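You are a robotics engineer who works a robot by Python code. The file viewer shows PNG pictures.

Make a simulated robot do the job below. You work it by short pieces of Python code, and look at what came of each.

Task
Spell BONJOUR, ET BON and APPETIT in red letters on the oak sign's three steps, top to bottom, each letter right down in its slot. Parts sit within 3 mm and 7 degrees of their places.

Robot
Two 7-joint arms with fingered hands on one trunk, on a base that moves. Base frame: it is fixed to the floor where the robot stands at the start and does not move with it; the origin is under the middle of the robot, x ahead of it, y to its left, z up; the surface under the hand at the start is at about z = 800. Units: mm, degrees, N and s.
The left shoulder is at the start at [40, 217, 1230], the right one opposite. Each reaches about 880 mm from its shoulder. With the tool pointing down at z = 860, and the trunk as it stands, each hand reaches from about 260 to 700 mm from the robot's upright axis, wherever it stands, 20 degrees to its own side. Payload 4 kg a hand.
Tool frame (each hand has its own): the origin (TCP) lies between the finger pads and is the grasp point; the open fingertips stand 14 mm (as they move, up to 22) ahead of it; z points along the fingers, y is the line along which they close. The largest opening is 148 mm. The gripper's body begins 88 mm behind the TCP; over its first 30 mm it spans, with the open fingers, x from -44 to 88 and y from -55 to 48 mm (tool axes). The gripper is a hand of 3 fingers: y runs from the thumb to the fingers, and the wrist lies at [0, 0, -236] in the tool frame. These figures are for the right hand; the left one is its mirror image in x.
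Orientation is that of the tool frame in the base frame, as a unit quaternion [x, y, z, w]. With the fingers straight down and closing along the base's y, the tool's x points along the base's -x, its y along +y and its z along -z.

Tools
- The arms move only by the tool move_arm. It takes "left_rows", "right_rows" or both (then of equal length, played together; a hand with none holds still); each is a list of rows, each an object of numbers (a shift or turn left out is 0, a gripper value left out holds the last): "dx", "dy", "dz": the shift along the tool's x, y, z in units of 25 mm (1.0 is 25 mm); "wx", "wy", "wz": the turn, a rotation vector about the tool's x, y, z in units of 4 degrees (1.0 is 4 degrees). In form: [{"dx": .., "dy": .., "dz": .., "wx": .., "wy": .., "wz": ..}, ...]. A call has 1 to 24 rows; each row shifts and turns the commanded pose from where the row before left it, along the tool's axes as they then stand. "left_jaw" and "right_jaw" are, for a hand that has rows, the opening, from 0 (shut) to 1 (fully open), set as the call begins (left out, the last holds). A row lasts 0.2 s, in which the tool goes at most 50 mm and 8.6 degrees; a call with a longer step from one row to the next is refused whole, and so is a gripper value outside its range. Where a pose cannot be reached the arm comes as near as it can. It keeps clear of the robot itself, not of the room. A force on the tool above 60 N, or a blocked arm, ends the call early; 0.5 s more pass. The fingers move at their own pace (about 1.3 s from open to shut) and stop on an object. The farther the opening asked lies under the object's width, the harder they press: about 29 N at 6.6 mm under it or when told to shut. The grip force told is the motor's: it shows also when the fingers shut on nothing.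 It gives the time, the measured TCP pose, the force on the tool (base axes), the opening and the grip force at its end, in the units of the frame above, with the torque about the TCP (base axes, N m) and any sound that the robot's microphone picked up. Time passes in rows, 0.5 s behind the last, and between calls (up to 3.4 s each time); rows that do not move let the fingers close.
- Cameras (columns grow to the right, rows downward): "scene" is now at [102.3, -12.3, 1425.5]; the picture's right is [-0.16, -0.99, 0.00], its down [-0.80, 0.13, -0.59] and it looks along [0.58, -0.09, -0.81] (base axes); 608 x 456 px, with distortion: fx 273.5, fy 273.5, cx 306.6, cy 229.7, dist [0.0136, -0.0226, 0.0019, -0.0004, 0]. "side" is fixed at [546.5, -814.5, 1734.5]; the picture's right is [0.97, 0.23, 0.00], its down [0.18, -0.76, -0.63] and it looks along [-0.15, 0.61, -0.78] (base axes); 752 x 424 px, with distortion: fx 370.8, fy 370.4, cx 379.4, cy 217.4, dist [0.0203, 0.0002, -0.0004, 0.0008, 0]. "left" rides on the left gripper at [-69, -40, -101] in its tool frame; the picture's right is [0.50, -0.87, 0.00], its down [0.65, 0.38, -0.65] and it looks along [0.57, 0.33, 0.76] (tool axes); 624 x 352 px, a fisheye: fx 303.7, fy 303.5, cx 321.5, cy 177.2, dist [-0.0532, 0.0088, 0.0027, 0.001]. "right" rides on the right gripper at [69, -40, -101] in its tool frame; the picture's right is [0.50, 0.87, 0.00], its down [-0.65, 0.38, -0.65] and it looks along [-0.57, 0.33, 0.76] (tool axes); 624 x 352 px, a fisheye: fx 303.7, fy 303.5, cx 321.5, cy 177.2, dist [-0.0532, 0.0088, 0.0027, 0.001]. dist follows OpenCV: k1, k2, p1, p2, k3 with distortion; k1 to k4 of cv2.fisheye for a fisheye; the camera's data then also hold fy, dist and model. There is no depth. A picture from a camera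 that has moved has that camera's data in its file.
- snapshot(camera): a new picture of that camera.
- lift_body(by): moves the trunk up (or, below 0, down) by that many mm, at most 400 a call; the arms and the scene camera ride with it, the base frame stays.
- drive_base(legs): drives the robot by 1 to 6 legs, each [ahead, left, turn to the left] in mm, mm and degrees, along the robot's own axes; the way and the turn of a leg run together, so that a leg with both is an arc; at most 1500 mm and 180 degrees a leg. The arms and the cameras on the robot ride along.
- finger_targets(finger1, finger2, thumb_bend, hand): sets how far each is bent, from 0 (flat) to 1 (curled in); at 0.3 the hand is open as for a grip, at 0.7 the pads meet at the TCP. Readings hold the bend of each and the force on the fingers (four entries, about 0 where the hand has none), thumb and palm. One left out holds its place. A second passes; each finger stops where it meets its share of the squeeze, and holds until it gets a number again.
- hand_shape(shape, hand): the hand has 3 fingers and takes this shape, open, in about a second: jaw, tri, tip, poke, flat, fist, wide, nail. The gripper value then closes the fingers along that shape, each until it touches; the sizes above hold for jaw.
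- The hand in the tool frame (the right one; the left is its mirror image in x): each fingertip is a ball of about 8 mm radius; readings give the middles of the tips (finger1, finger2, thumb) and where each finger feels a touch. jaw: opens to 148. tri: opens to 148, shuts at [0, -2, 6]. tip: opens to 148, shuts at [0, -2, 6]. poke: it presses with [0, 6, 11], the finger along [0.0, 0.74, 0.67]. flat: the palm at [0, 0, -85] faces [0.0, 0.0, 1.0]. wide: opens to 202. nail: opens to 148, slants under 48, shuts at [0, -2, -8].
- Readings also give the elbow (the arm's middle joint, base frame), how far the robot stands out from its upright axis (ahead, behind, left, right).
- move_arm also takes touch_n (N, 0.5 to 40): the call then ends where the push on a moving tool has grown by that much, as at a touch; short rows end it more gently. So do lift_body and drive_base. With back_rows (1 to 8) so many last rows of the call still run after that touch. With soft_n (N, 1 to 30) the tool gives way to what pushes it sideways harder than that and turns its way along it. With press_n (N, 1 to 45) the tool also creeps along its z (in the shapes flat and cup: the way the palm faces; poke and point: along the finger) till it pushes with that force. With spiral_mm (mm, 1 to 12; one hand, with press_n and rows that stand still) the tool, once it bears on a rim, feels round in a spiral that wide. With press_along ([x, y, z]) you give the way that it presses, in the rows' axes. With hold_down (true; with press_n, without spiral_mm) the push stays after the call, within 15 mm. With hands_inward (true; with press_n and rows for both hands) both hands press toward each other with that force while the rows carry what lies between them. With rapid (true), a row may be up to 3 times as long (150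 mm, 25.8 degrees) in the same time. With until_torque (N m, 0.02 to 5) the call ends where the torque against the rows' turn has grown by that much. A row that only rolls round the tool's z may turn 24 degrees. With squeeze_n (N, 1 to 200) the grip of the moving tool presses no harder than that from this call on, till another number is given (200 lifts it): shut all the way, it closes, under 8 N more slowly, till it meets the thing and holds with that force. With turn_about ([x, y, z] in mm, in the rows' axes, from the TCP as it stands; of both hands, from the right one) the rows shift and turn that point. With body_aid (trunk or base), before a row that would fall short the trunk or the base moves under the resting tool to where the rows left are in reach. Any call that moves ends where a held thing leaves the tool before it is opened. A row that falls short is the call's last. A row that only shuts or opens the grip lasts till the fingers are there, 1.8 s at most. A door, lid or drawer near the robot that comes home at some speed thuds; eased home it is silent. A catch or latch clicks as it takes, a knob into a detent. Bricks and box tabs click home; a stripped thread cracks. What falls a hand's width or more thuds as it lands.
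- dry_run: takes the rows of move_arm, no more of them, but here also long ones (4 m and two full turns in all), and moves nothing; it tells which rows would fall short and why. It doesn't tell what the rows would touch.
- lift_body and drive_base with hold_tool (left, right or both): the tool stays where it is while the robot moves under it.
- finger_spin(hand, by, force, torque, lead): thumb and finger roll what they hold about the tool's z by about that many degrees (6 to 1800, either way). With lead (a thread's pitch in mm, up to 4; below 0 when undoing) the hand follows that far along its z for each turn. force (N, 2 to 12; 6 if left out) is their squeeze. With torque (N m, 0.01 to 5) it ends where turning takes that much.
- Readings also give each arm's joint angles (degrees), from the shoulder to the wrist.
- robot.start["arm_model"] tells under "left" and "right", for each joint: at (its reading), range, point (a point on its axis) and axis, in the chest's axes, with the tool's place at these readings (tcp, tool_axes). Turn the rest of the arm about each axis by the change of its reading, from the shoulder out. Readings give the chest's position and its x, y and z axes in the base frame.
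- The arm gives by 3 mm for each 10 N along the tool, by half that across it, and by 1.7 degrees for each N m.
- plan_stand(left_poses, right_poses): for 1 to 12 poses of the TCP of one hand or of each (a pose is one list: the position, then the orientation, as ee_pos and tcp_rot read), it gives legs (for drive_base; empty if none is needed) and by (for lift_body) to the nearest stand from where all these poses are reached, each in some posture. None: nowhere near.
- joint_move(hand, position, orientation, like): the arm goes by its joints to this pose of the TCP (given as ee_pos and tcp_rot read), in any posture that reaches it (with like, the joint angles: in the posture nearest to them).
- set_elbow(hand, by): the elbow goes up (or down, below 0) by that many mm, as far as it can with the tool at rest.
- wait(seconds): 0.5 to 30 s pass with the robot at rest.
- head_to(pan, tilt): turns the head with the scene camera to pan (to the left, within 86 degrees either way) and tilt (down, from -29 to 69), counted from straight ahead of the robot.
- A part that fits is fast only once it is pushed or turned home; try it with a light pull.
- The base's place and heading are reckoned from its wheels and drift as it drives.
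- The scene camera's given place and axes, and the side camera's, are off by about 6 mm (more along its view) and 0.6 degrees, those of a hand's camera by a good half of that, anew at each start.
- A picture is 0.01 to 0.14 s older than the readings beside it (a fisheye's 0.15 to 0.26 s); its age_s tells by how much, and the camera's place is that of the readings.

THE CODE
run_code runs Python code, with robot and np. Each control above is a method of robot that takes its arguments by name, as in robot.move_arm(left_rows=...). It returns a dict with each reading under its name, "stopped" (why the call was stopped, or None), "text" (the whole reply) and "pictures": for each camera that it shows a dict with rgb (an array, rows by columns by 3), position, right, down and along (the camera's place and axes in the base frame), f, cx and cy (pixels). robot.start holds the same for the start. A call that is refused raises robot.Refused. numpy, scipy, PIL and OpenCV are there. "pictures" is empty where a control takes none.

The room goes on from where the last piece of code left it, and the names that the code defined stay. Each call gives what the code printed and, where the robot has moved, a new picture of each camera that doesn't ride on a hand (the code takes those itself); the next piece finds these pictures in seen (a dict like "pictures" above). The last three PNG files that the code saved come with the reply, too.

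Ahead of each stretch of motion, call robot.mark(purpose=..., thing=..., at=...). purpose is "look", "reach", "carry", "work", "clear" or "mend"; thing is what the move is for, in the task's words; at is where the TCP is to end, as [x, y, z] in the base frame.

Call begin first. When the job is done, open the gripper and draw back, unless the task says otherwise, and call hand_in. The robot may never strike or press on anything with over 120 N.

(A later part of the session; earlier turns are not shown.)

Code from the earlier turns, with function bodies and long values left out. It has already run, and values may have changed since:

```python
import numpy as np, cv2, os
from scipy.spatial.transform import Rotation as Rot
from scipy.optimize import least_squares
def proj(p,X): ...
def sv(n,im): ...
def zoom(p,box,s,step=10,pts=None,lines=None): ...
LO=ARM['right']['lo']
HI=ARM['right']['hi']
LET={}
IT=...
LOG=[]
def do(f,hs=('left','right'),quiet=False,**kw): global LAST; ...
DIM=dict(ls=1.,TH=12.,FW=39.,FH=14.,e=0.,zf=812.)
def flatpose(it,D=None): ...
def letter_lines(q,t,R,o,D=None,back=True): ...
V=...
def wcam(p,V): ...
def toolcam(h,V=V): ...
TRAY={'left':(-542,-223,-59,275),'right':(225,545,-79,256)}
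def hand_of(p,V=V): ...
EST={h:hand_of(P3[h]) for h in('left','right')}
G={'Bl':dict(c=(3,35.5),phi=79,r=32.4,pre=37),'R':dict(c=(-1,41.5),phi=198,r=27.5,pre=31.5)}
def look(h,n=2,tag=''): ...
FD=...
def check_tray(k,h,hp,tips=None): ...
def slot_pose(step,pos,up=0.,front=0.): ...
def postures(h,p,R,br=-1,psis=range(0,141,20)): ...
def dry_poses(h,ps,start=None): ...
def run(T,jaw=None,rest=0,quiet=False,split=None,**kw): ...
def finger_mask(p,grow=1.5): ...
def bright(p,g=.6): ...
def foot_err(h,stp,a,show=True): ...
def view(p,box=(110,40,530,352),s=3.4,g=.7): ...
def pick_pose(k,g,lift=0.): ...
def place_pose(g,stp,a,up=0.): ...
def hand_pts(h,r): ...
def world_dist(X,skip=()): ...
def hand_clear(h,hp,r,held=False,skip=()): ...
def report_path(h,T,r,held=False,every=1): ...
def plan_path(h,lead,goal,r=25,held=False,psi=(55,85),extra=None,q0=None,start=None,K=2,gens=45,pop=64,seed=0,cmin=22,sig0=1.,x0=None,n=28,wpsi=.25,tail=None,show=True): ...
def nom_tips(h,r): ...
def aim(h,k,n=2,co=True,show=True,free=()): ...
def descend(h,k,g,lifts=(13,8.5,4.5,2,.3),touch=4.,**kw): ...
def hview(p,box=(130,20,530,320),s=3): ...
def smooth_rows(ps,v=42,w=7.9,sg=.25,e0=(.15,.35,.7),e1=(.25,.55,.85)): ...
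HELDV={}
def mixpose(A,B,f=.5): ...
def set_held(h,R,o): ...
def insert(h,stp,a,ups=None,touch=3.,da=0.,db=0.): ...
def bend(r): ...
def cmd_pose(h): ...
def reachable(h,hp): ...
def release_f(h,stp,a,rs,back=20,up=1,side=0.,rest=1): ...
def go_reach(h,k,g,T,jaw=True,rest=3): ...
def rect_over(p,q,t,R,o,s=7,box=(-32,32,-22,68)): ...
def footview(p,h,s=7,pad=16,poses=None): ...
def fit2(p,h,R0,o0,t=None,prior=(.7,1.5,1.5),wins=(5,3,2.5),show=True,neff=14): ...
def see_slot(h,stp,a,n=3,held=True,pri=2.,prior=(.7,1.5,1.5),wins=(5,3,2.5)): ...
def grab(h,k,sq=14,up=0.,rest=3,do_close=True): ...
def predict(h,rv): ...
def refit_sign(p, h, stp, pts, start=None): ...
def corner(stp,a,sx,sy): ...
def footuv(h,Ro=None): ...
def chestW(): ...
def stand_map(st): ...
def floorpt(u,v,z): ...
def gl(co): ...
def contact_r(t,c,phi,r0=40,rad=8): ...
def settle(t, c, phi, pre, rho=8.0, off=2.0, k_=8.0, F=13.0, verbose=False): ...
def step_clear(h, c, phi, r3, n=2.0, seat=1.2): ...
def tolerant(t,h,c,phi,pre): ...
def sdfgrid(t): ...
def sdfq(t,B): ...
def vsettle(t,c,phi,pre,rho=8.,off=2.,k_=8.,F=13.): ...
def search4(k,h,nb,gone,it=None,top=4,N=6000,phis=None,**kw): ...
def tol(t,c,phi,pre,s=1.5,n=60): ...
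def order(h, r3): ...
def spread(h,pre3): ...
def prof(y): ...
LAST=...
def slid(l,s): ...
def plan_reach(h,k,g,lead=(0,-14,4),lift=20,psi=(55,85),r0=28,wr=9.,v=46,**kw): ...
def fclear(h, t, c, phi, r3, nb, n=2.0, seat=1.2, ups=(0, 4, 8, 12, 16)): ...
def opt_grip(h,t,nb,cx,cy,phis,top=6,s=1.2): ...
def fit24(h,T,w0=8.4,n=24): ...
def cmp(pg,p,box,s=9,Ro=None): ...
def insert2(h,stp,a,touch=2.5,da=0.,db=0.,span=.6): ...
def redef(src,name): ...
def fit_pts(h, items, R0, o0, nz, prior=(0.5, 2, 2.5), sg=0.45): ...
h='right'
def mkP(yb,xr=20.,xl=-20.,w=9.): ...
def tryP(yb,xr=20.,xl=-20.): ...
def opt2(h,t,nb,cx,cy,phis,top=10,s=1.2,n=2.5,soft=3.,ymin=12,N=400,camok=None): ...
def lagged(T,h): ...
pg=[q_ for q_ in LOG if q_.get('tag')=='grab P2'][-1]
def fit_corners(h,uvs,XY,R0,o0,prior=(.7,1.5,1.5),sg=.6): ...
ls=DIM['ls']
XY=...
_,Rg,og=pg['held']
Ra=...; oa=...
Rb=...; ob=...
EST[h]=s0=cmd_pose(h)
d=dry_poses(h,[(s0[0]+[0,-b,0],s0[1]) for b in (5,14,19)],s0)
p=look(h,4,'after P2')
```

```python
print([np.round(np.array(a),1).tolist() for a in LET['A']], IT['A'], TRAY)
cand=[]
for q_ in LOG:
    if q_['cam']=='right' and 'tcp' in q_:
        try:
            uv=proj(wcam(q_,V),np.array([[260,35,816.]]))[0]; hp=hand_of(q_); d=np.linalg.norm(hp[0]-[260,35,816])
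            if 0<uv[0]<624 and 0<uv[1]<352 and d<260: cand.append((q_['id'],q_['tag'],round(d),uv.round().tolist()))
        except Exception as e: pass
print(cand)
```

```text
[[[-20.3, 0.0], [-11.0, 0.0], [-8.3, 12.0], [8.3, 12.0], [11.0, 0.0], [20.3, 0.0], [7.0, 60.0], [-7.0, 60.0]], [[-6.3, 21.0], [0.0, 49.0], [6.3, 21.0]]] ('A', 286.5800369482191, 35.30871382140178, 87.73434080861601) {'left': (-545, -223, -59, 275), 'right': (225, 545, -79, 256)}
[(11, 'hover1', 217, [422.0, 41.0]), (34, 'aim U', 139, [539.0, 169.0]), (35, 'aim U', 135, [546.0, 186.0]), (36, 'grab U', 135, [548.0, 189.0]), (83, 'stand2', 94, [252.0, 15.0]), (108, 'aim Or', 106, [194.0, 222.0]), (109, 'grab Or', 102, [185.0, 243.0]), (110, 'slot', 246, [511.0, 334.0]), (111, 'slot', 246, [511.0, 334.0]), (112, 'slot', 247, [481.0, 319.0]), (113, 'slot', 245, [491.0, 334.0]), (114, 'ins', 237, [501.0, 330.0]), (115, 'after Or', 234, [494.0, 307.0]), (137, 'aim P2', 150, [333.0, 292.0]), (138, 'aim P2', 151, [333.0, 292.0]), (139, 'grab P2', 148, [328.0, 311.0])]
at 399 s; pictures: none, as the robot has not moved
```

```python
byid={q_['id']:q_ for q_ in LOG}
Rl,ol=flatpose(IT['A'])
ims=[]
for i in (108,34,83,137):
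    q_=byid[i]; ims.append(rect_over(q_,wcam(q_,V),'A',Rl,ol,6))
sv('a.png',np.hstack(ims))
sv('b.png',np.hstack([zoom(bright(byid[108],.7),(90,120,300,340),3.3,0),zoom(bright(byid[34],.7),(414,60,624,280),3.3,0)]))
```

```text
at 399 s; pictures: a.png, b.png
```

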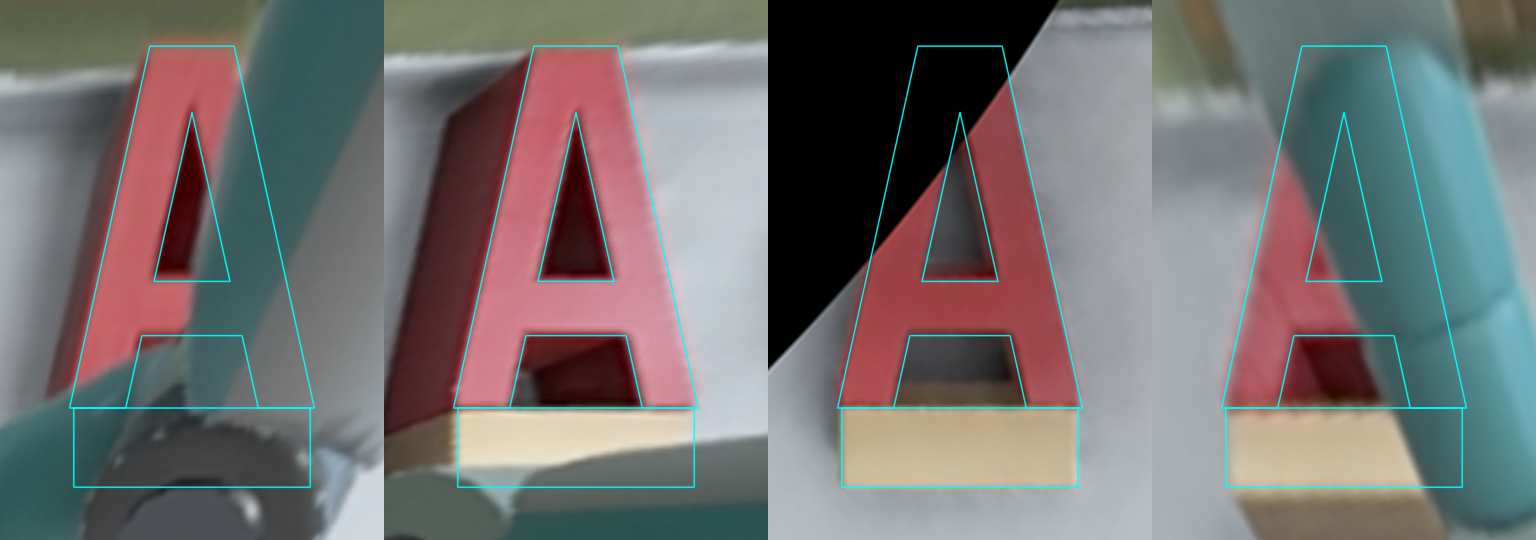

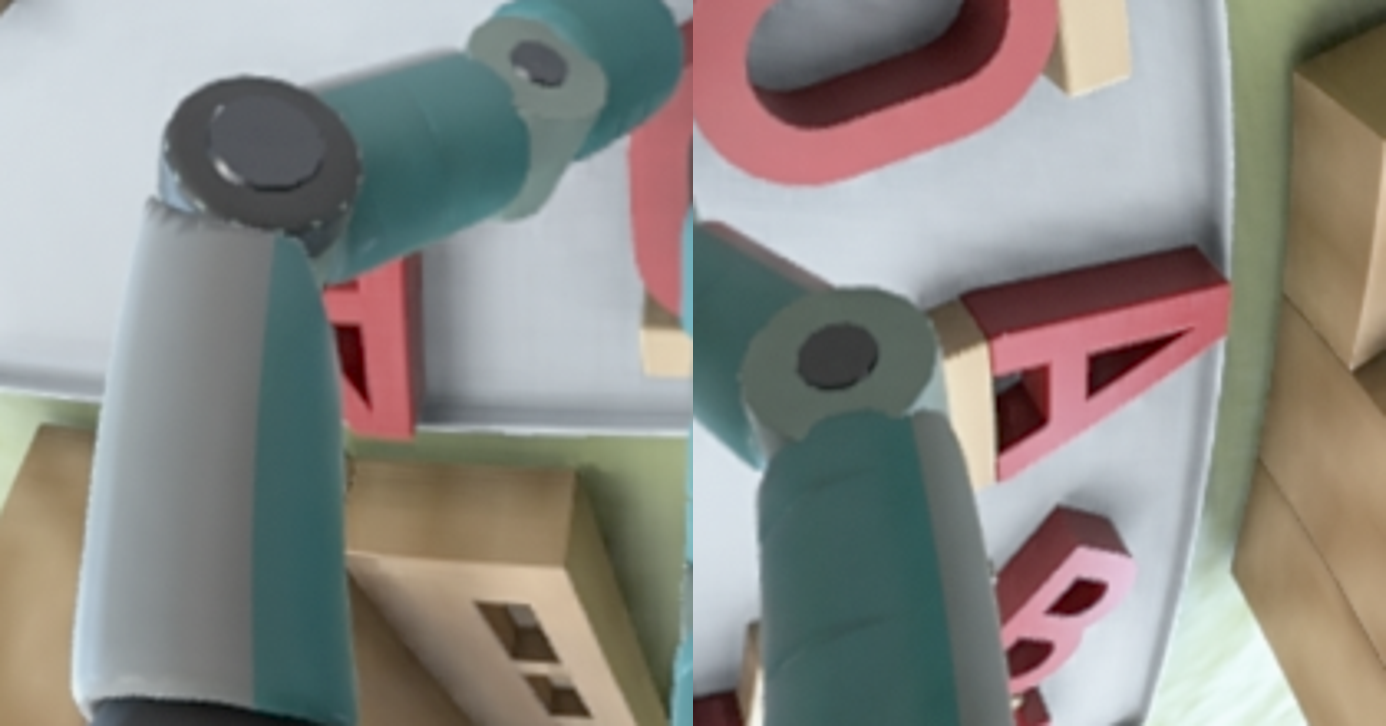

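```python
h='right'; k='A'
opts={'pairR thumb single':dict(c=(12.1,38),phi=185,r=15,r3=(31,15,9.4)),'pairR thumb upper':dict(c=(12.1,38),phi=65,r=15,r3=(9.4,31,15)),'pairL thumb low':dict(c=(-12.1,38),phi=235,r=15,r3=(15,31,9.4))}
for nm,g in opts.items():
    r3=np.array(order(h,g['r3'])); print('==',nm,r3)
    pp=place_pose(g,0,-3); pp=(pp[0]+[0,0,1.2],pp[1]); pk=pick_pose(k,g,1)
    print(' pick',reachable(h,pk),hand_clear(h,pk,r3,skip=('A',)),{k_:round(float((v-hand_pts(h,r3)[1]).min()),1) for k_,v in world_dist(pk[0]+hand_pts(h,r3)[0]@pk[1].T).items() if (v-hand_pts(h,r3)[1]).min()<30})
    print(' place',reachable(h,pp),'back',reachable(h,(pp[0]+[0,-18,0],pp[1])),hand_clear(h,pp,r3))
    postures(h,*pp,psis=(70,80,90,100,110,120)); print(' pick:'); postures(h,*pk,psis=(40,60,80,100))
```

```text
== pairR thumb single [ 9.4 15.  31. ]
 pick -- (1.5, 'table') {'table': 1.5, 'sign': 5.3, '@Nl': 26.7, '@T2': 5.1, 'A': -2.4}
 place psi 80-115 q4 95 q7 -128..-92 back psi 80-115 q4 98 q7 -123..-84 (3.2, 'sign')
  psi 70 [  60.   -7.  -95.   96.   16. -130. -140.] margin 16.0 clear (-8, 16)
  psi 80 [  66.   -8. -102.   96.   28. -137. -128.] margin 15.0 clear (7, 16)
  psi 90 [  72.  -10. -108.   96.   40. -142. -116.] margin 13.0 clear (21, 16)
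  psi 100 [  79.  -12. -115.   96.   52. -145. -105.] margin 11.0 clear (36, 16)
  psi 110 [  84.  -15. -121.   96.   61. -145.  -96.] margin 8.0 clear (40, 16)
  psi 120 [  90.  -19. -127.   96.   68. -143.  -89.] margin 4.0 clear (40, 16)
 pick:
  psi 60 [  71.   32.  -54.   78.  123. -142.   89.] margin 22.0 clear (114, 8)
  psi 80 [  83.   36.  -78.   78.  123. -119.   78.] margin 41.0 clear (137, 8)
  psi 100 [  97.   36. -102.   78.  127.  -99.   68.] margin 37.0 clear (153, 8)
== pairR thumb upper [15.  31.   9.4]
 pick -- (1.5, 'table') {'table': 1.5, 'sign': 5.4, '@Nl': 26.7, 'A': -2.4}
 place psi 80-115 q4 95 q7 -8..27 back psi 80-115 q4 98 q7 -3..35 (3.2, 'sign')
  psi 70 [  60.   -7.  -95.   96.   16. -130.  -20.] margin 16.0 clear (-8, 16)
  psi 80 [  66.   -8. -102.   96.   28. -137.   -8.] margin 15.0 clear (7, 16)
  psi 90 [  72.  -10. -108.   96.   40. -142.    4.] margin 13.0 clear (21, 16)
  psi 100 [  79.  -12. -115.   96.   52. -145.   15.] margin 11.0 clear (36, 16)
  psi 110 [  84.  -15. -121.   96.   61. -145.   24.] margin 8.0 clear (40, 16)
  psi 120 [  90.  -19. -127.   96.   68. -143.   31.] margin 4.0 clear (40, 16)
 pick:
  psi 60 [  71.   32.  -54.   78.  123. -142. -151.] margin 21.0 clear (114, 8)
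  psi 80 [  83.   36.  -78.   78.  123. -119. -162.] margin 10.0 clear (137, 8)
  psi 100 [  97.   36. -102.   78.  127.  -99. -172.] margin -0.0 clear (153, 8)
== pairL thumb low [ 9.4 31.  15. ]
 pick psi 55-120 q4 85 q7 51..10 (1.5, 'table') {'table': 1.5, 'sign': 19.6, '@T2': 18.2, 'A': -2.3}
 place psi 80-105 q4 90 q7 -178..-153 back psi 80-100 q4 93 q7 -174..-151 (8.1, 'sign')
  psi 70 [  60.  -11.  -95.   91.   16. -129.  170.] margin 2.0 clear (-13, 16)
  psi 80 [  66.  -12. -102.   91.   28. -135. -179.] margin -7.0 clear (3, 16)
  psi 90 [  72.  -14. -108.   91.   40. -139. -168.] margin 4.0 clear (18, 16)
  psi 100 [  78.  -16. -115.   91.   50. -142. -158.] margin 7.0 clear (33, 16)
  psi 110 [  84.  -19. -121.   91.   59. -142. -149.] margin 4.0 clear (38, 16)
  psi 120 [  90.  -22. -127.   91.   66. -139. -143.] margin 1.0 clear (33, 16)
 pick:
  psi 60 [  69.   34.  -53.   85.  127. -146.   46.] margin 18.0 clear (117, 16)
  psi 80 [  82.   39.  -77.   85.  124. -120.   32.] margin 40.0 clear (142, 16)
  psi 100 [  97.   39. -103.   85.  126.  -99.   22.] margin 38.0 clear (159, 16)
at 399 s; pictures: none, as the robot has not moved
```

```python
G['A']=g=dict(c=(14.5,38.4),phi=185,r=15,pre=15)
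r3A=np.array(order(h,(36,15,9.4)))
print(check_tray(k,h,pick_pose(k,g,.8),nom_tips(h,r3A) if False else np.array([r3A[i]*FD[h][i]+[0,0,5.6] for i in range(3)])))
T=plan_reach(h,k,g,lead=(4,-10,8),lift=20,psi=(66,85),r0=30,gens=120)
print(dry_poses(h,T if len(T)<=24 else T[:23]+T[-1:],EST[h]))
print([hand_clear(h,hp,30 if i<4 else 16) for i,hp in enumerate(T)])
```

```text
(array([0. , 0.1, 0.4]), [[18.5, 46.9, -4.2], [23.1, 26.1, -4.2], [-21.4, 35.3, -4.2]])
cost 43.2 {'rows': 32.9, 'len': 5.5, 'joints': 3.6, 'col': 0.6, 'behind': 0.2, 'bend': 0.3} psi 77 extra 1 q [  85   35  -74   77  127 -127   82] x [  52 -117   73    0  -12    8   25   33   25   -8    4    2    2  -14    6    0   -5    7]
0 [-48 -18 886] z [-0.01  1.   -0.04] [  68    5 -102  119   43 -155 -120] psi 82 arm (5, 37) hand (18.1, '@P2') err 0
3 [ -1 -29 893] z [-0.16  0.93 -0.34] [  69   18  -88  135   52 -138 -110] psi 77 arm (22, 69) hand (23.9, '@E1') err 0
6 [ 70 -37 896] z [-0.1   0.83 -0.54] [  63   26  -67  141   77 -146  -81] psi 64 arm (67, 63) hand (32.3, '@T1') err 0
9 [130 -37 893] z [ 0.01  0.76 -0.64] [  66   33  -64  140   94 -151  -39] psi 67 arm (97, 92) hand (25.5, '@T2') err 0
12 [174 -38 887] z [ 0.1   0.7  -0.71] [  72   39  -68  139  100 -148   -1] psi 73 arm (117, 101) hand (30.1, '@T2') err 0
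15 [213 -36 878] z [ 0.17  0.6  -0.78] [  75   43  -70  134  104 -142   29] psi 76 arm (142, 90) hand (19.6, '@T2') err 0
18 [248 -11 864] z [ 0.2   0.42 -0.89] [  77   45  -70  120  109 -134   50] psi 76 arm (149, 79) hand (31.8, 'A') err 0
21 [258  22 852] z [ 0.12  0.19 -0.97] [  81   42  -71   98  118 -128   68] psi 76 arm (146, 41) hand (10.5, '@T2') err 0
24 [249  50 846] z [ 0.01  0.01 -1.  ] [  84   36  -74   78  126 -126   80] psi 77 arm (139, 23) hand (-8.1, 'sign') err 1
25 [249  51 837] z [-0. -0. -1.] [  83   36  -74   77  125 -125   80] psi 77 arm (137, 16) hand (-7.8, 'sign') err 1
min clearance (5.1, 'sign') rows 26 min margin [86. 28. 45.  3. 38.  9. 52.] max step 14.0 arm [ 5 16]
every row is in reach
[(18.1, '@P2'), (21.6, '@P2'), (23.2, '@E1'), (23.9, '@E1'), (29.0, '@T1'), (32.2, '@T1'), (33.1, '@T1'), (33.8, '@T1'), (37.4, '@T2'), (28.9, '@T2'), (28.4, '@T2'), (29.2, '@T2'), (32.7, '@T2'), (35.5, '@T2'), (33.4, '@T2'), (29.8, '@T2'), (27.4, '@T2'), (29.3, '@T2'), (38.2, 'A'), (29.3, '@T2'), (19.1, '@T2'), (15.8, '@T2'), (14.9, 'sign'), (4.2, 'sign'), (4.4, 'sign'), (3.5, 'sign')]
at 399 s; pictures: scene, side
```

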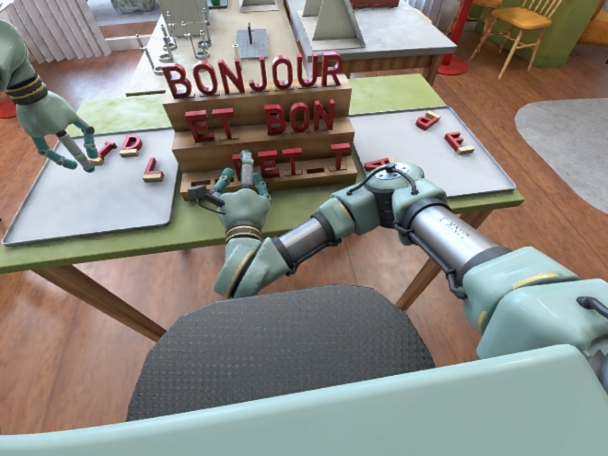

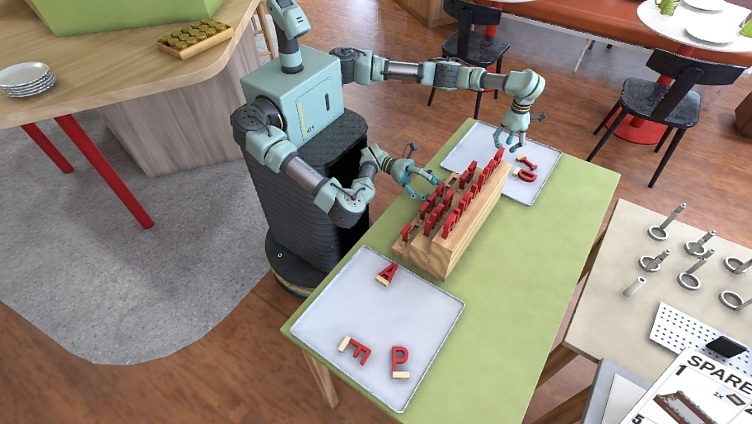

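```python
def simview(h,t,g,r3,stp,a,up=16):
    q=toolcam(h); hp=place_pose(g,stp,a); Rw,ow=slot_pose(stp,a); R_=hp[1].T@Rw; o_=hp[1].T@(ow-hp[0]); hp=(hp[0]+[0,0,up],hp[1])
    im=np.full((352,624,3),225,np.uint8); f=lambda L:np.round(L*16).astype(np.int32)
    for s_ in range(-3,4):
        X=np.array([(s_*51+x,20.3+y,830.6) for x,y in((-20,-8),(20,-8),(20,8),(-20,8))]); X=np.vstack([np.linspace(X[i],X[(i+1)%4],5) for i in range(4)]); Xt=(X-hp[0])@hp[1]
        if ((Xt-q['position'])@q['along']).min()>5: cv2.fillPoly(im,[f(proj(q,Xt))],(90,60,30),cv2.LINE_AA,4)
    Ls=letter_lines(q,t,R_,o_,back=False); cv2.fillPoly(im,[f(L) for L in Ls[:-1]],(200,50,50),cv2.LINE_AA,4); cv2.fillPoly(im,[f(Ls[-1])],(220,190,120),cv2.LINE_AA,4)
    m=finger_mask(dict(cam=h,rgb=np.zeros_like(im),tips=np.array([r3[i]*FD[h][i]+[0,0,5.3] for i in range(3)])),-1.5); im[m]=(im[m]*.25+np.array([60,150,150])*.75).astype(np.uint8)
    return im
ims=[simview(h,'A',g_,np.array(order(h,g_['r3'])),0,-3) for g_ in opts.values()]
sv('a.png',np.vstack(ims))
```

```text
at 399 s; pictures: a.png
```

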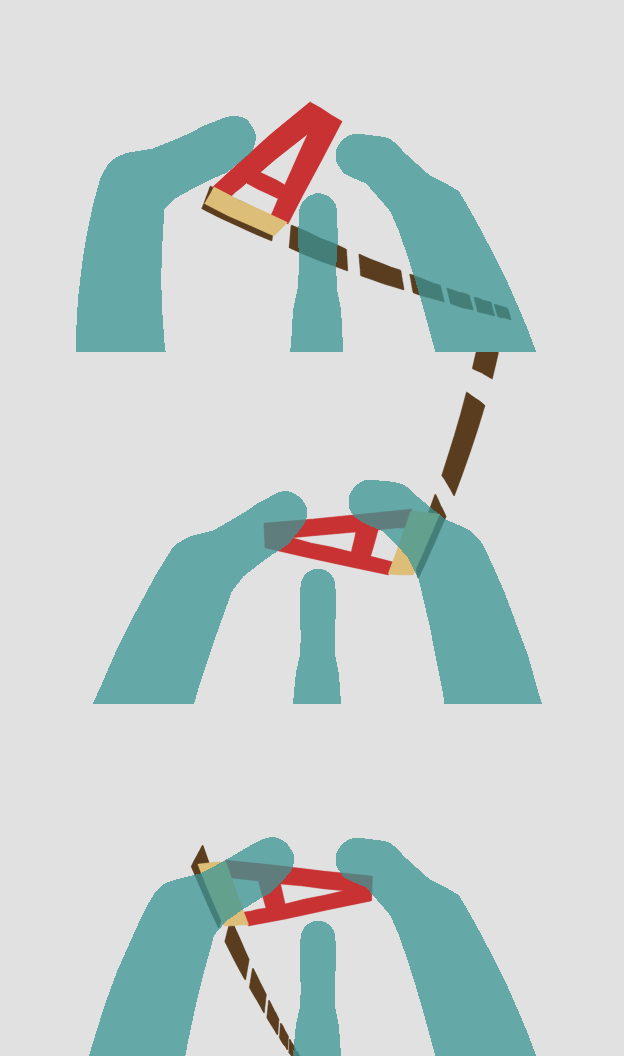

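```python
G['A']=g=dict(c=(16.,38.4),phi=185,r=15,pre=10)
EST[h]=s0=cmd_pose(h)
hv=pick_pose(k,g,20); hv=(hv[0]+[4,0,0],hv[1]); pre=pick_pose(k,g,34); pre=(pre[0]+[12,-4,0],pre[1])
best=None
for seed in (0,1,2):
    pl=plan_path(h,[(s0[0]+[4,-10,8],s0[1])],pre,r=14,psi=(66,85),K=3,tail=[hv],wr=12.,gens=130,cmin=32,seed=seed,extra=1)
    if best is None or pl['c']<best['c']: best=pl
pl=best
for w_ in (11,12,12.5,13,13.5,14,15):
    T=smooth_rows(pl['ps'],v=48,w=w_,e0=(.4,.8),e1=(.2,.45,.8))
    if len(T)<=24: break
print(w_,len(T)); Q=report_path(h,T,12,every=2); print(np.minimum(Q-LO,HI-Q).min(0).round(),np.abs(np.diff(Q,axis=0)).max().round())
print(dry_poses(h,T,EST[h])); print([hand_clear(h,hp,25 if i<4 else 12)[0] for i,hp in enumerate(lagged(T,h))])
```

```text
cost 34.9 {'rows': 24.8, 'len': 5.5, 'joints': 3.5, 'col': 0.9, 'bend': 0.2} psi 84 extra 1 q [  90   38  -83   77  128 -118   76] x [ 46 -89  88  -9 -20  18  19   7  19  -3   6  -2   4  -7  12  -1   2   6]
cost 35.0 {'rows': 24.5, 'len': 5.7, 'joints': 3.6, 'col': 1.0, 'bend': 0.2} psi 83 extra 1 q [  89   38  -82   77  128 -119   77] x [ 51 -88 116  -3 -19  16  21  10   3  -2   4   0  -2 -11   5  -1  -1   3]
cost 34.9 {'rows': 24.7, 'len': 5.5, 'joints': 3.6, 'col': 1.0, 'bend': 0.2} psi 84 extra 1 q [  90   38  -83   77  128 -118   76] x [ 48 -88 111  -9 -11  10  28  16  16  -4   5  -1   5 -14   7   0  -1   8]
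14 24
0 [-48 -18 887] z [-0.01  1.   -0.04] [  68    5 -102  119   43 -155 -119] psi 82 arm (4, 38) hand (17.6, '@P2') err 0
2 [-26 -26 895] z [-0.13  0.96 -0.24] [  69   13  -93  131   48 -143 -113] psi 78 arm (9, 62) hand (24.6, '@E1') err 0
4 [ 16 -41 899] z [-0.18  0.87 -0.46] [  64   20  -74  139   65 -142 -101] psi 66 arm (46, 53) hand (37.9, '@T1') err 0
6 [ 78 -47 894] z [-0.09  0.77 -0.63] [  64   26  -64  141   91 -152  -70] psi 63 arm (83, 70) hand (41.9, '@T1') err 0
8 [140 -43 885] z [ 0.05  0.69 -0.72] [  72   34  -68  138  103 -150  -41] psi 71 arm (113, 105) hand (36.0, '@T2') err 0
10 [188 -38 879] z [ 0.16  0.6  -0.79] [  77   39  -72  134  108 -146  -19] psi 76 arm (136, 98) hand (35.9, '@T2') err 0
12 [218 -32 875] z [ 0.2   0.49 -0.85] [  80   43  -73  128  112 -140    0] psi 78 arm (147, 94) hand (34.6, '@T2') err 0
14 [238 -24 872] z [ 0.19  0.37 -0.91] [  83   45  -74  120  115 -134   16] psi 79 arm (153, 89) hand (24.4, '@T2') err 0
16 [253  -9 868] z [ 0.17  0.26 -0.95] [  85   45  -76  110  118 -129   33] psi 80 arm (157, 72) hand (40.5, '@T2') err 0
18 [261   9 861] z [ 0.12  0.15 -0.98] [  87   43  -79   99  121 -125   50] psi 82 arm (157, 55) hand (29.0, '@T2') err 0
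20 [263  32 854] z [ 0.06  0.05 -1.  ] [  89   40  -82   87  125 -120   66] psi 83 arm (154, 40) hand (23.4, 'A') err 1
22 [257  50 845] z [ 0.  0. -1.] [  89   37  -83   77  127 -118   75] psi 84 arm (148, 28) hand (14.4, 'A') err 1
23 [253  53 837] z [ 0. -0. -1.] [  88   37  -83   76  126 -117   76] psi 84 arm (145, 19) hand (6.4, 'A') err 1
[81. 28. 45.  3. 37.  9. 53.] 18.0
every row is in reach
[16.3, 18.6, 22.5, 24.4, 25.0, 27.1, 30.9, 33.3, 37.2, 39.2, 42.1, 42.1, 41.3, 42.2, 46.3, 40.1, 35.9, 34.9, 33.3, 32.7, 35.4, 38.9, 39.2, 37.5, 34.2, 33.2, 32.8, 31.0, 23.9, 25.5, 29.9, 33.4, 40.1, 41.2, 36.8, 33.6, 28.4, 24.9, 22.7, 23.2, 23.6, 21.1, 17.7, 16.8, 14.4, 11.3]
at 399 s; pictures: scene, side
```

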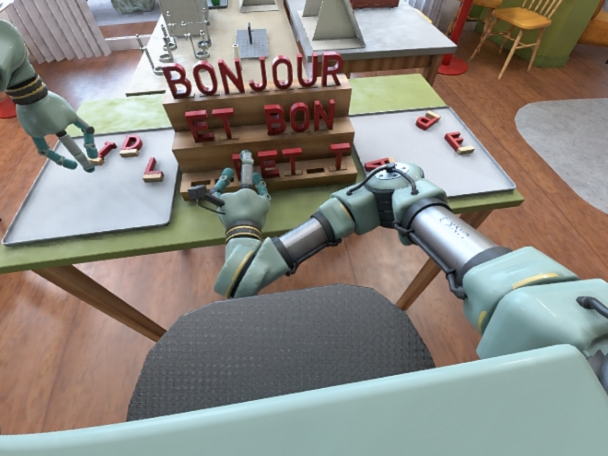

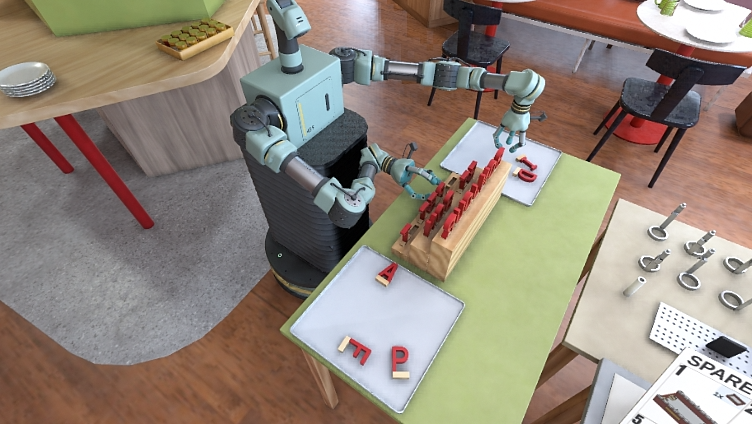

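```python
go_reach(h,k,g,T,jaw=True,rest=0)
assert not LAST['stopped']
spread(h,order(h,(40,15,9.2)))
p=aim(h,k)
print(check_tray(k,h,pick_pose(k,g,.8)))
Rl,ol=flatpose(IT[k])
sv('b.png',rect_over(p,wcam(p,V),'A',Rl,ol,9)); sv('a.png',zoom(bright(p,.75),(60,0,560,352),2,0))
```

```text
t 404.6 stopped: None | chest z 1055.2
  right abz [252.1  52.2 836.3] F [1.5, -0.7, 0.1] gap 3.1 grip 0.0 q [  90   37  -87   77  127 -114   74] elbow [ 408. -186. 1060.]
     ff [0.  0.  0.1] tips [[9.0, 5.0, 5.8], [-9.0, 5.4, 6.0], [-0.7, -9.6, 5.5]] touch None
t 405.9 stopped: None | chest z 1055.2
  right abz [252.4  52.2 836.3] F [-0.01, 0.01, -0.01] gap 29.0 grip 0.0 q [  90   37  -87   77  127 -114   74] elbow [ 407. -185. 1063.]
     ff [0. 0. 0.] tips [[9.0, 5.0, 5.8], [-13.0, 7.2, 5.9], [-0.1, -37.9, 6.4]] touch None
 aim [('F', 206, 0.16), ('A', 149, 0.38)] 
   pic [-0.5 -0.1  1.  -0.   0.2  0.2] sd [1.  0.8 0.5] off plan [ 0.  -0.6 -1.1] [ 0.3  0.2 -0.1] letter moved {'A': array([1. , 0.1, 0. ])}
(array([1.9, 1.2, 0.7]), [[20.2, 47.8, -4.4], [24.3, 26.1, -4.5], [-21.7, 35.0, -5.0]])
at 406 s; pictures: scene, side, b.png, a.png
```

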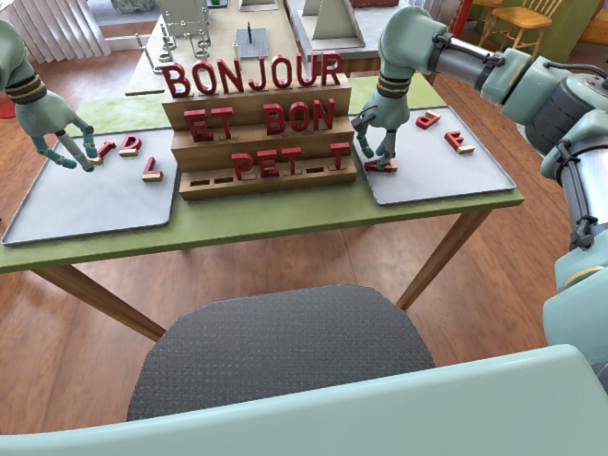

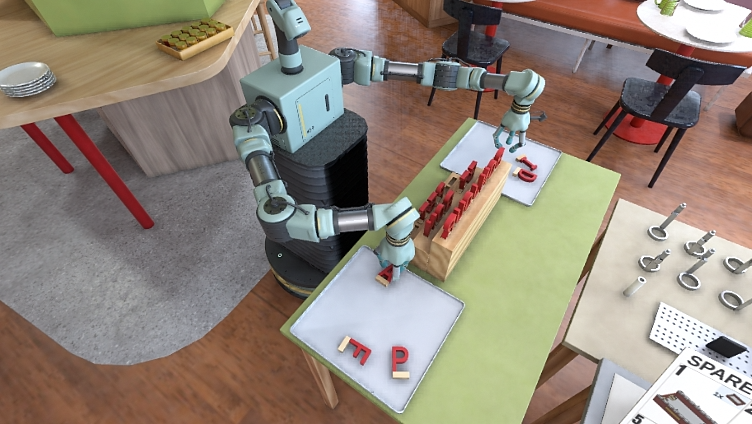

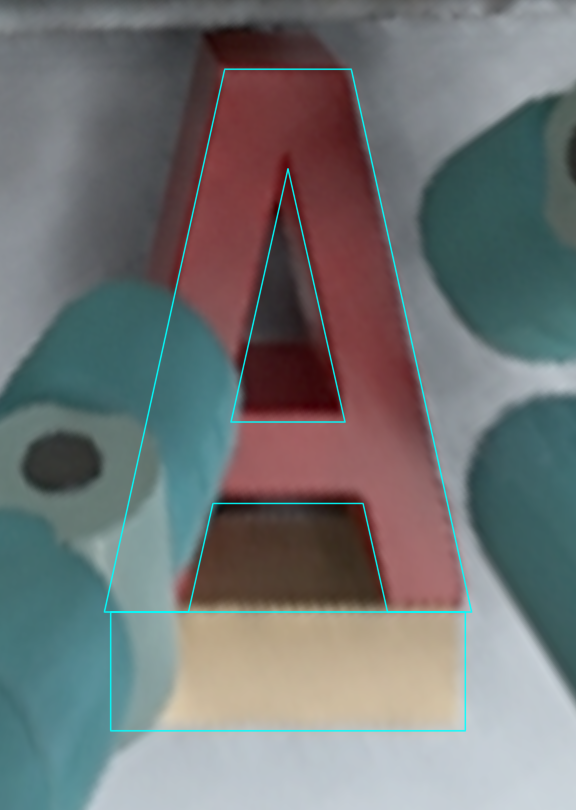

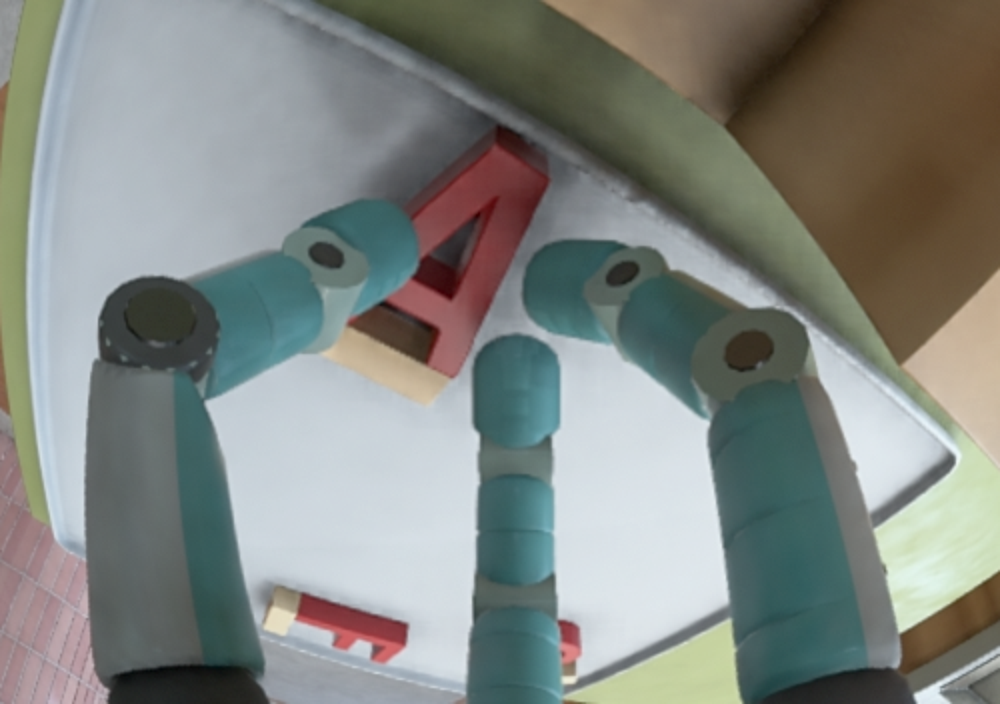

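```python
r=descend(h,k,g,lifts=(14,9,5,2.5,1.0),squeeze_n=7)
if not r['stopped']:
    do(robot.finger_targets,hs=(h,),hand=h,thumb_bend=bend(22))
    p=grab(h,k,do_close=False)
```

```text
t 408.5 stopped: None | chest z 1055.2
  right abz [248.5  54.5 818.3] F [-0.7, 0.5, 3.1] gap 32.0 grip 1.8 q [  89   36  -87   76  125 -112   74] elbow [ 401. -183. 1051.]
     ff [1.3 2.2 0.1] tips [[7.7, 5.3, 5.4], [-13.2, 8.7, 6.4], [0.1, -41.7, 6.7]] touch [[6.5, 6.1, 15.3], [-11.4, 10.0, 14.5], None]
t 409.4 stopped: None | chest z 1056.4
  right abz [249.4  53.5 820.4] F [-0.79, -0.3, 4.34] gap 25.8 grip 2.5 q [  89   36  -87   75  126 -113   74] elbow [ 403. -184. 1050.]
     ff [0.1 0.  4.9] tips [[8.7, 4.8, 6.6], [-13.2, 8.7, 6.4], [0.1, -33.6, 7.6]] touch [None, None, [0.8, -37.3, 15.5]]
 grab A [('F', 204)] hand off plan [-0.4 -0.2  1.4]
   shift in closing [0.9 0.8 0. ] [ 0.   0.  -3.1]
 fit2 red 116 pts 0.26 px bias -1.1/-0.3 foot [('bot', -0.2), ('bot', -0.4), ('top', -0.1), ('top', -0.2), ('L', 0.4), ('R', 1.2)] moved [ 0.5 -0.6  0.7] [ 0.5 -0.8 -1.1]
   TCP in letter [13.  39.   2.2] tips in letter [[16.6, 48.2, -4.5], [23.3, 27.0, -4.2], [-20.4, 34.7, -5.0]] bend [0.69, 0.66, 0.58]
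at 410 s; pictures: scene, side, b.png
```

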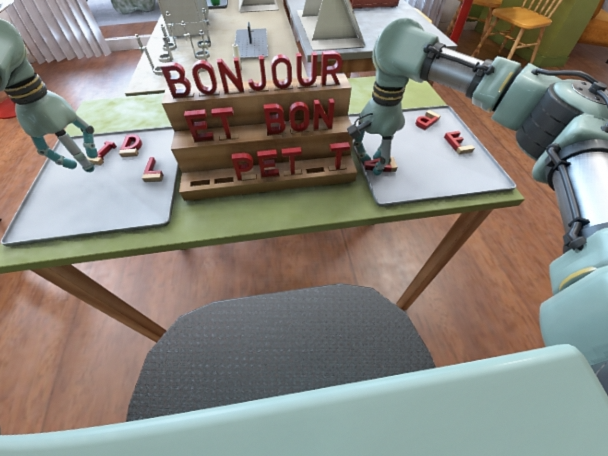

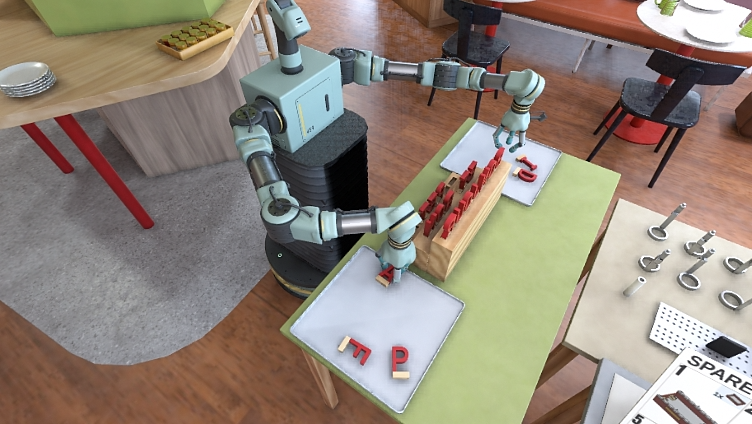

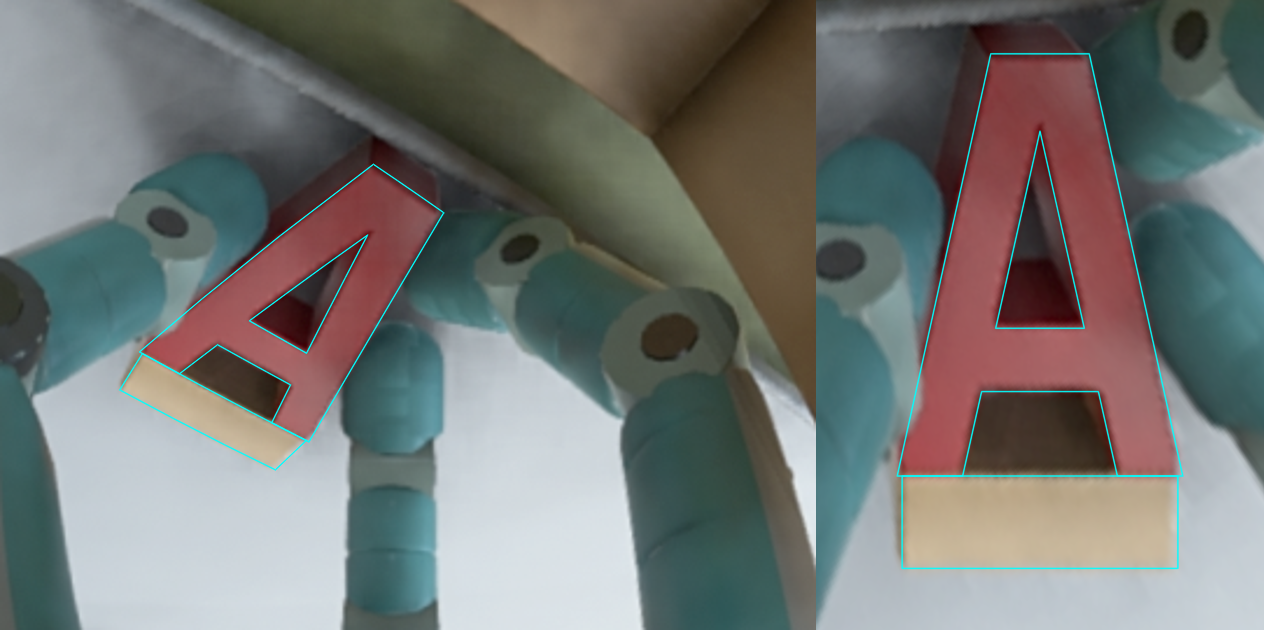

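```python
s0=EST[h]
r=run({h:[(s0[0]+[0,0,1.3],s0[1]),(s0[0]+[0,0,2.0],s0[1])]},rest=4)
ff=np.array(LAST[h+'_finger forces']); print(ff,LAST[h+'_bend'],LAST[h+'_finger_gap'],LAST[h+'_gripper_force'])
p=look(h,3,'grab A2'); p['occ']=finger_mask(p)
R,o=fit2(p,h,*HELDV[h],prior=(.8,2,2.5),wins=(7,4,2.5)); p['held']=(k,R,o)
print('   TCP in letter',(-o@R).round(1),'tips in letter',((np.array(LAST[h+'_fingertips'])-o)@R).round(1).tolist())
sv('b.png',np.hstack([hview(p,(150,30,500,300),7/3),rect_over(p,toolcam(h),'A',R,o,7)]))
```

```text
t 411.0 stopped: None | chest z 1056.7
  right abz [249.2  53.1 820.5] F [-0.39, 0.27, 0.42] gap 20.1 grip 2.1 q [  89   36  -87   76  125 -112   74] elbow [ 402. -185. 1052.]
     ff [1.  0.8 2.2] tips [[7.8, 3.8, 5.7], [-13.2, 8.7, 6.4], [0.3, -30.1, 8.9]] touch [[7.0, -3.2, 6.4], [-14.0, 1.2, 6.2], [-0.1, -25.4, 9.9]]
[1.  0.8 0.  0.  2.2 0.1] [0.7, 0.66, 0.6] 20.1 2.1
 fit2 red 106 pts 0.34 px bias -0.9/-0.4 foot [('bot', -0.2), ('bot', -0.3), ('top', -0.2), ('top', -0.1), ('L', 0.4), ('R', 0.8)] moved [-0.9 -0.9  2.2] [ 3.2 -1.6 -0.5]
   TCP in letter [11.5 40.1  3.3] tips in letter [[14.4, 48.3, -2.4], [21.2, 27.8, -3.5], [-18.7, 37.8, -4.9]]
at 411 s; pictures: scene, side, b.png
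```

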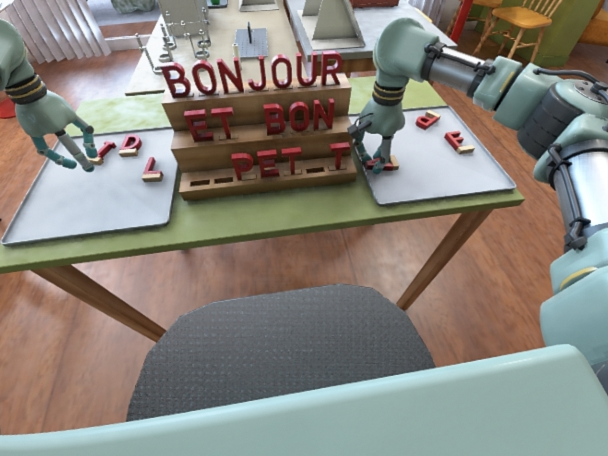

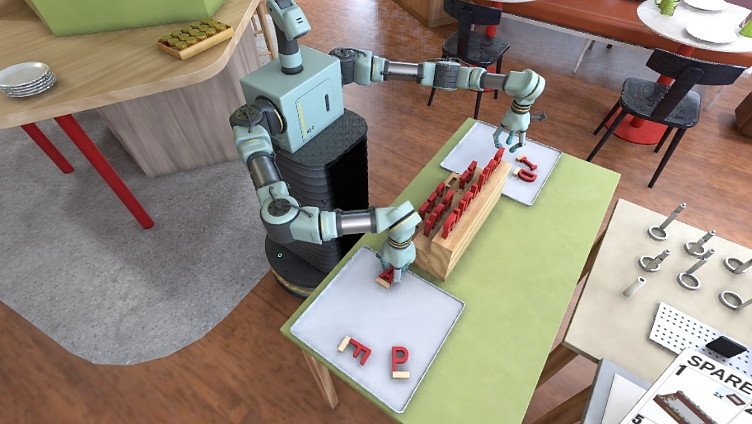

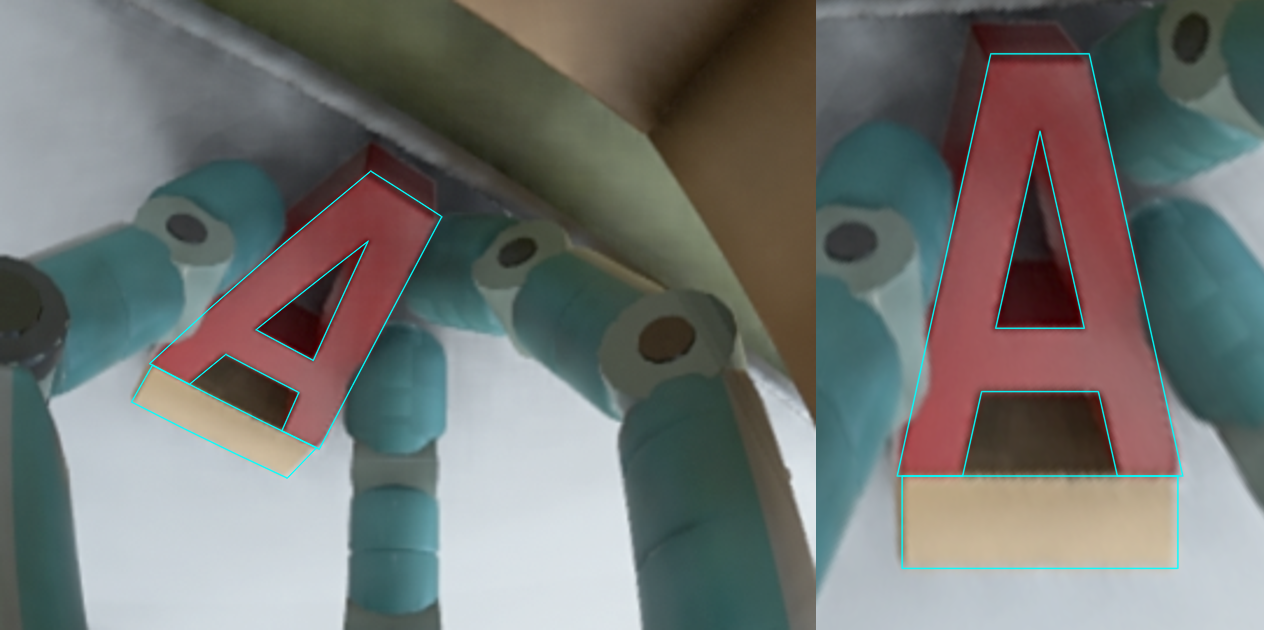

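```python
set_held(h,R,o); Ra,oa=R,o
r=do(robot.move_arm,hs=(h,),right_rows=[dict(dx=0.)],squeeze_n=17)
do(robot.finger_targets,hs=(h,),hand=h,thumb_bend=bend(20))
p=look(h,3,'grab A3'); p['occ']=finger_mask(p)
R,o=fit2(p,h,*HELDV[h],prior=(.8,2,2.5),wins=(7,4,2.5)); p['held']=(k,R,o)
print('   TCP in letter',(-o@R).round(1),'tips in letter',((np.array(LAST[h+'_fingertips'])-o)@R).round(1).tolist())
sv('b.png',np.hstack([hview(p,(150,30,500,300),7/3),rect_over(p,toolcam(h),'A',R,o,7)]))
```

```text
t 411.8 stopped: None | chest z 1056.7
  right abz [249.5  53.  820.6] F [-0.2, -0.02, 0.37] gap 19.4 grip 1.9 q [  89   36  -87   76  125 -112   74] elbow [ 402. -185. 1052.]
     ff [0.7 1.  1.5] tips [[8.7, 7.8, 7.5], [-12.9, 9.1, 6.6], [0.3, -24.4, 6.6]] touch [[8.6, 1.0, 6.9], [-13.5, 3.0, 8.5], [-1.8, -18.9, 6.9]]
t 412.9 stopped: None | chest z 1056.7
  right abz [249.   53.2 820.2] F [0.13, -0.03, 0.27] gap 10.5 grip 0.1 q [  89   36  -87   76  125 -112   74] elbow [ 402. -185. 1052.]
     ff [0.1 0.  0. ] tips [[8.5, 5.1, 5.6], [-12.7, 6.9, 5.9], [-0.1, -19.8, 4.7]] touch None
 fit2 red 7 pts 0.50 px bias -0.7/-0.7 foot [('bot', 0.4), ('bot', -0.2), ('top', 0.3), ('top', -0.1), ('R', -0.1)] moved [ 6.6 -8.3 14.5] [ 9.6 -8.2 -6.9]
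   TCP in letter [15.  47.   3.5] tips in letter [[20.3, 54.0, -3.8], [18.7, 32.9, -2.1], [-5.1, 49.9, 2.1]]
at 413 s; pictures: scene, side, b.png
```

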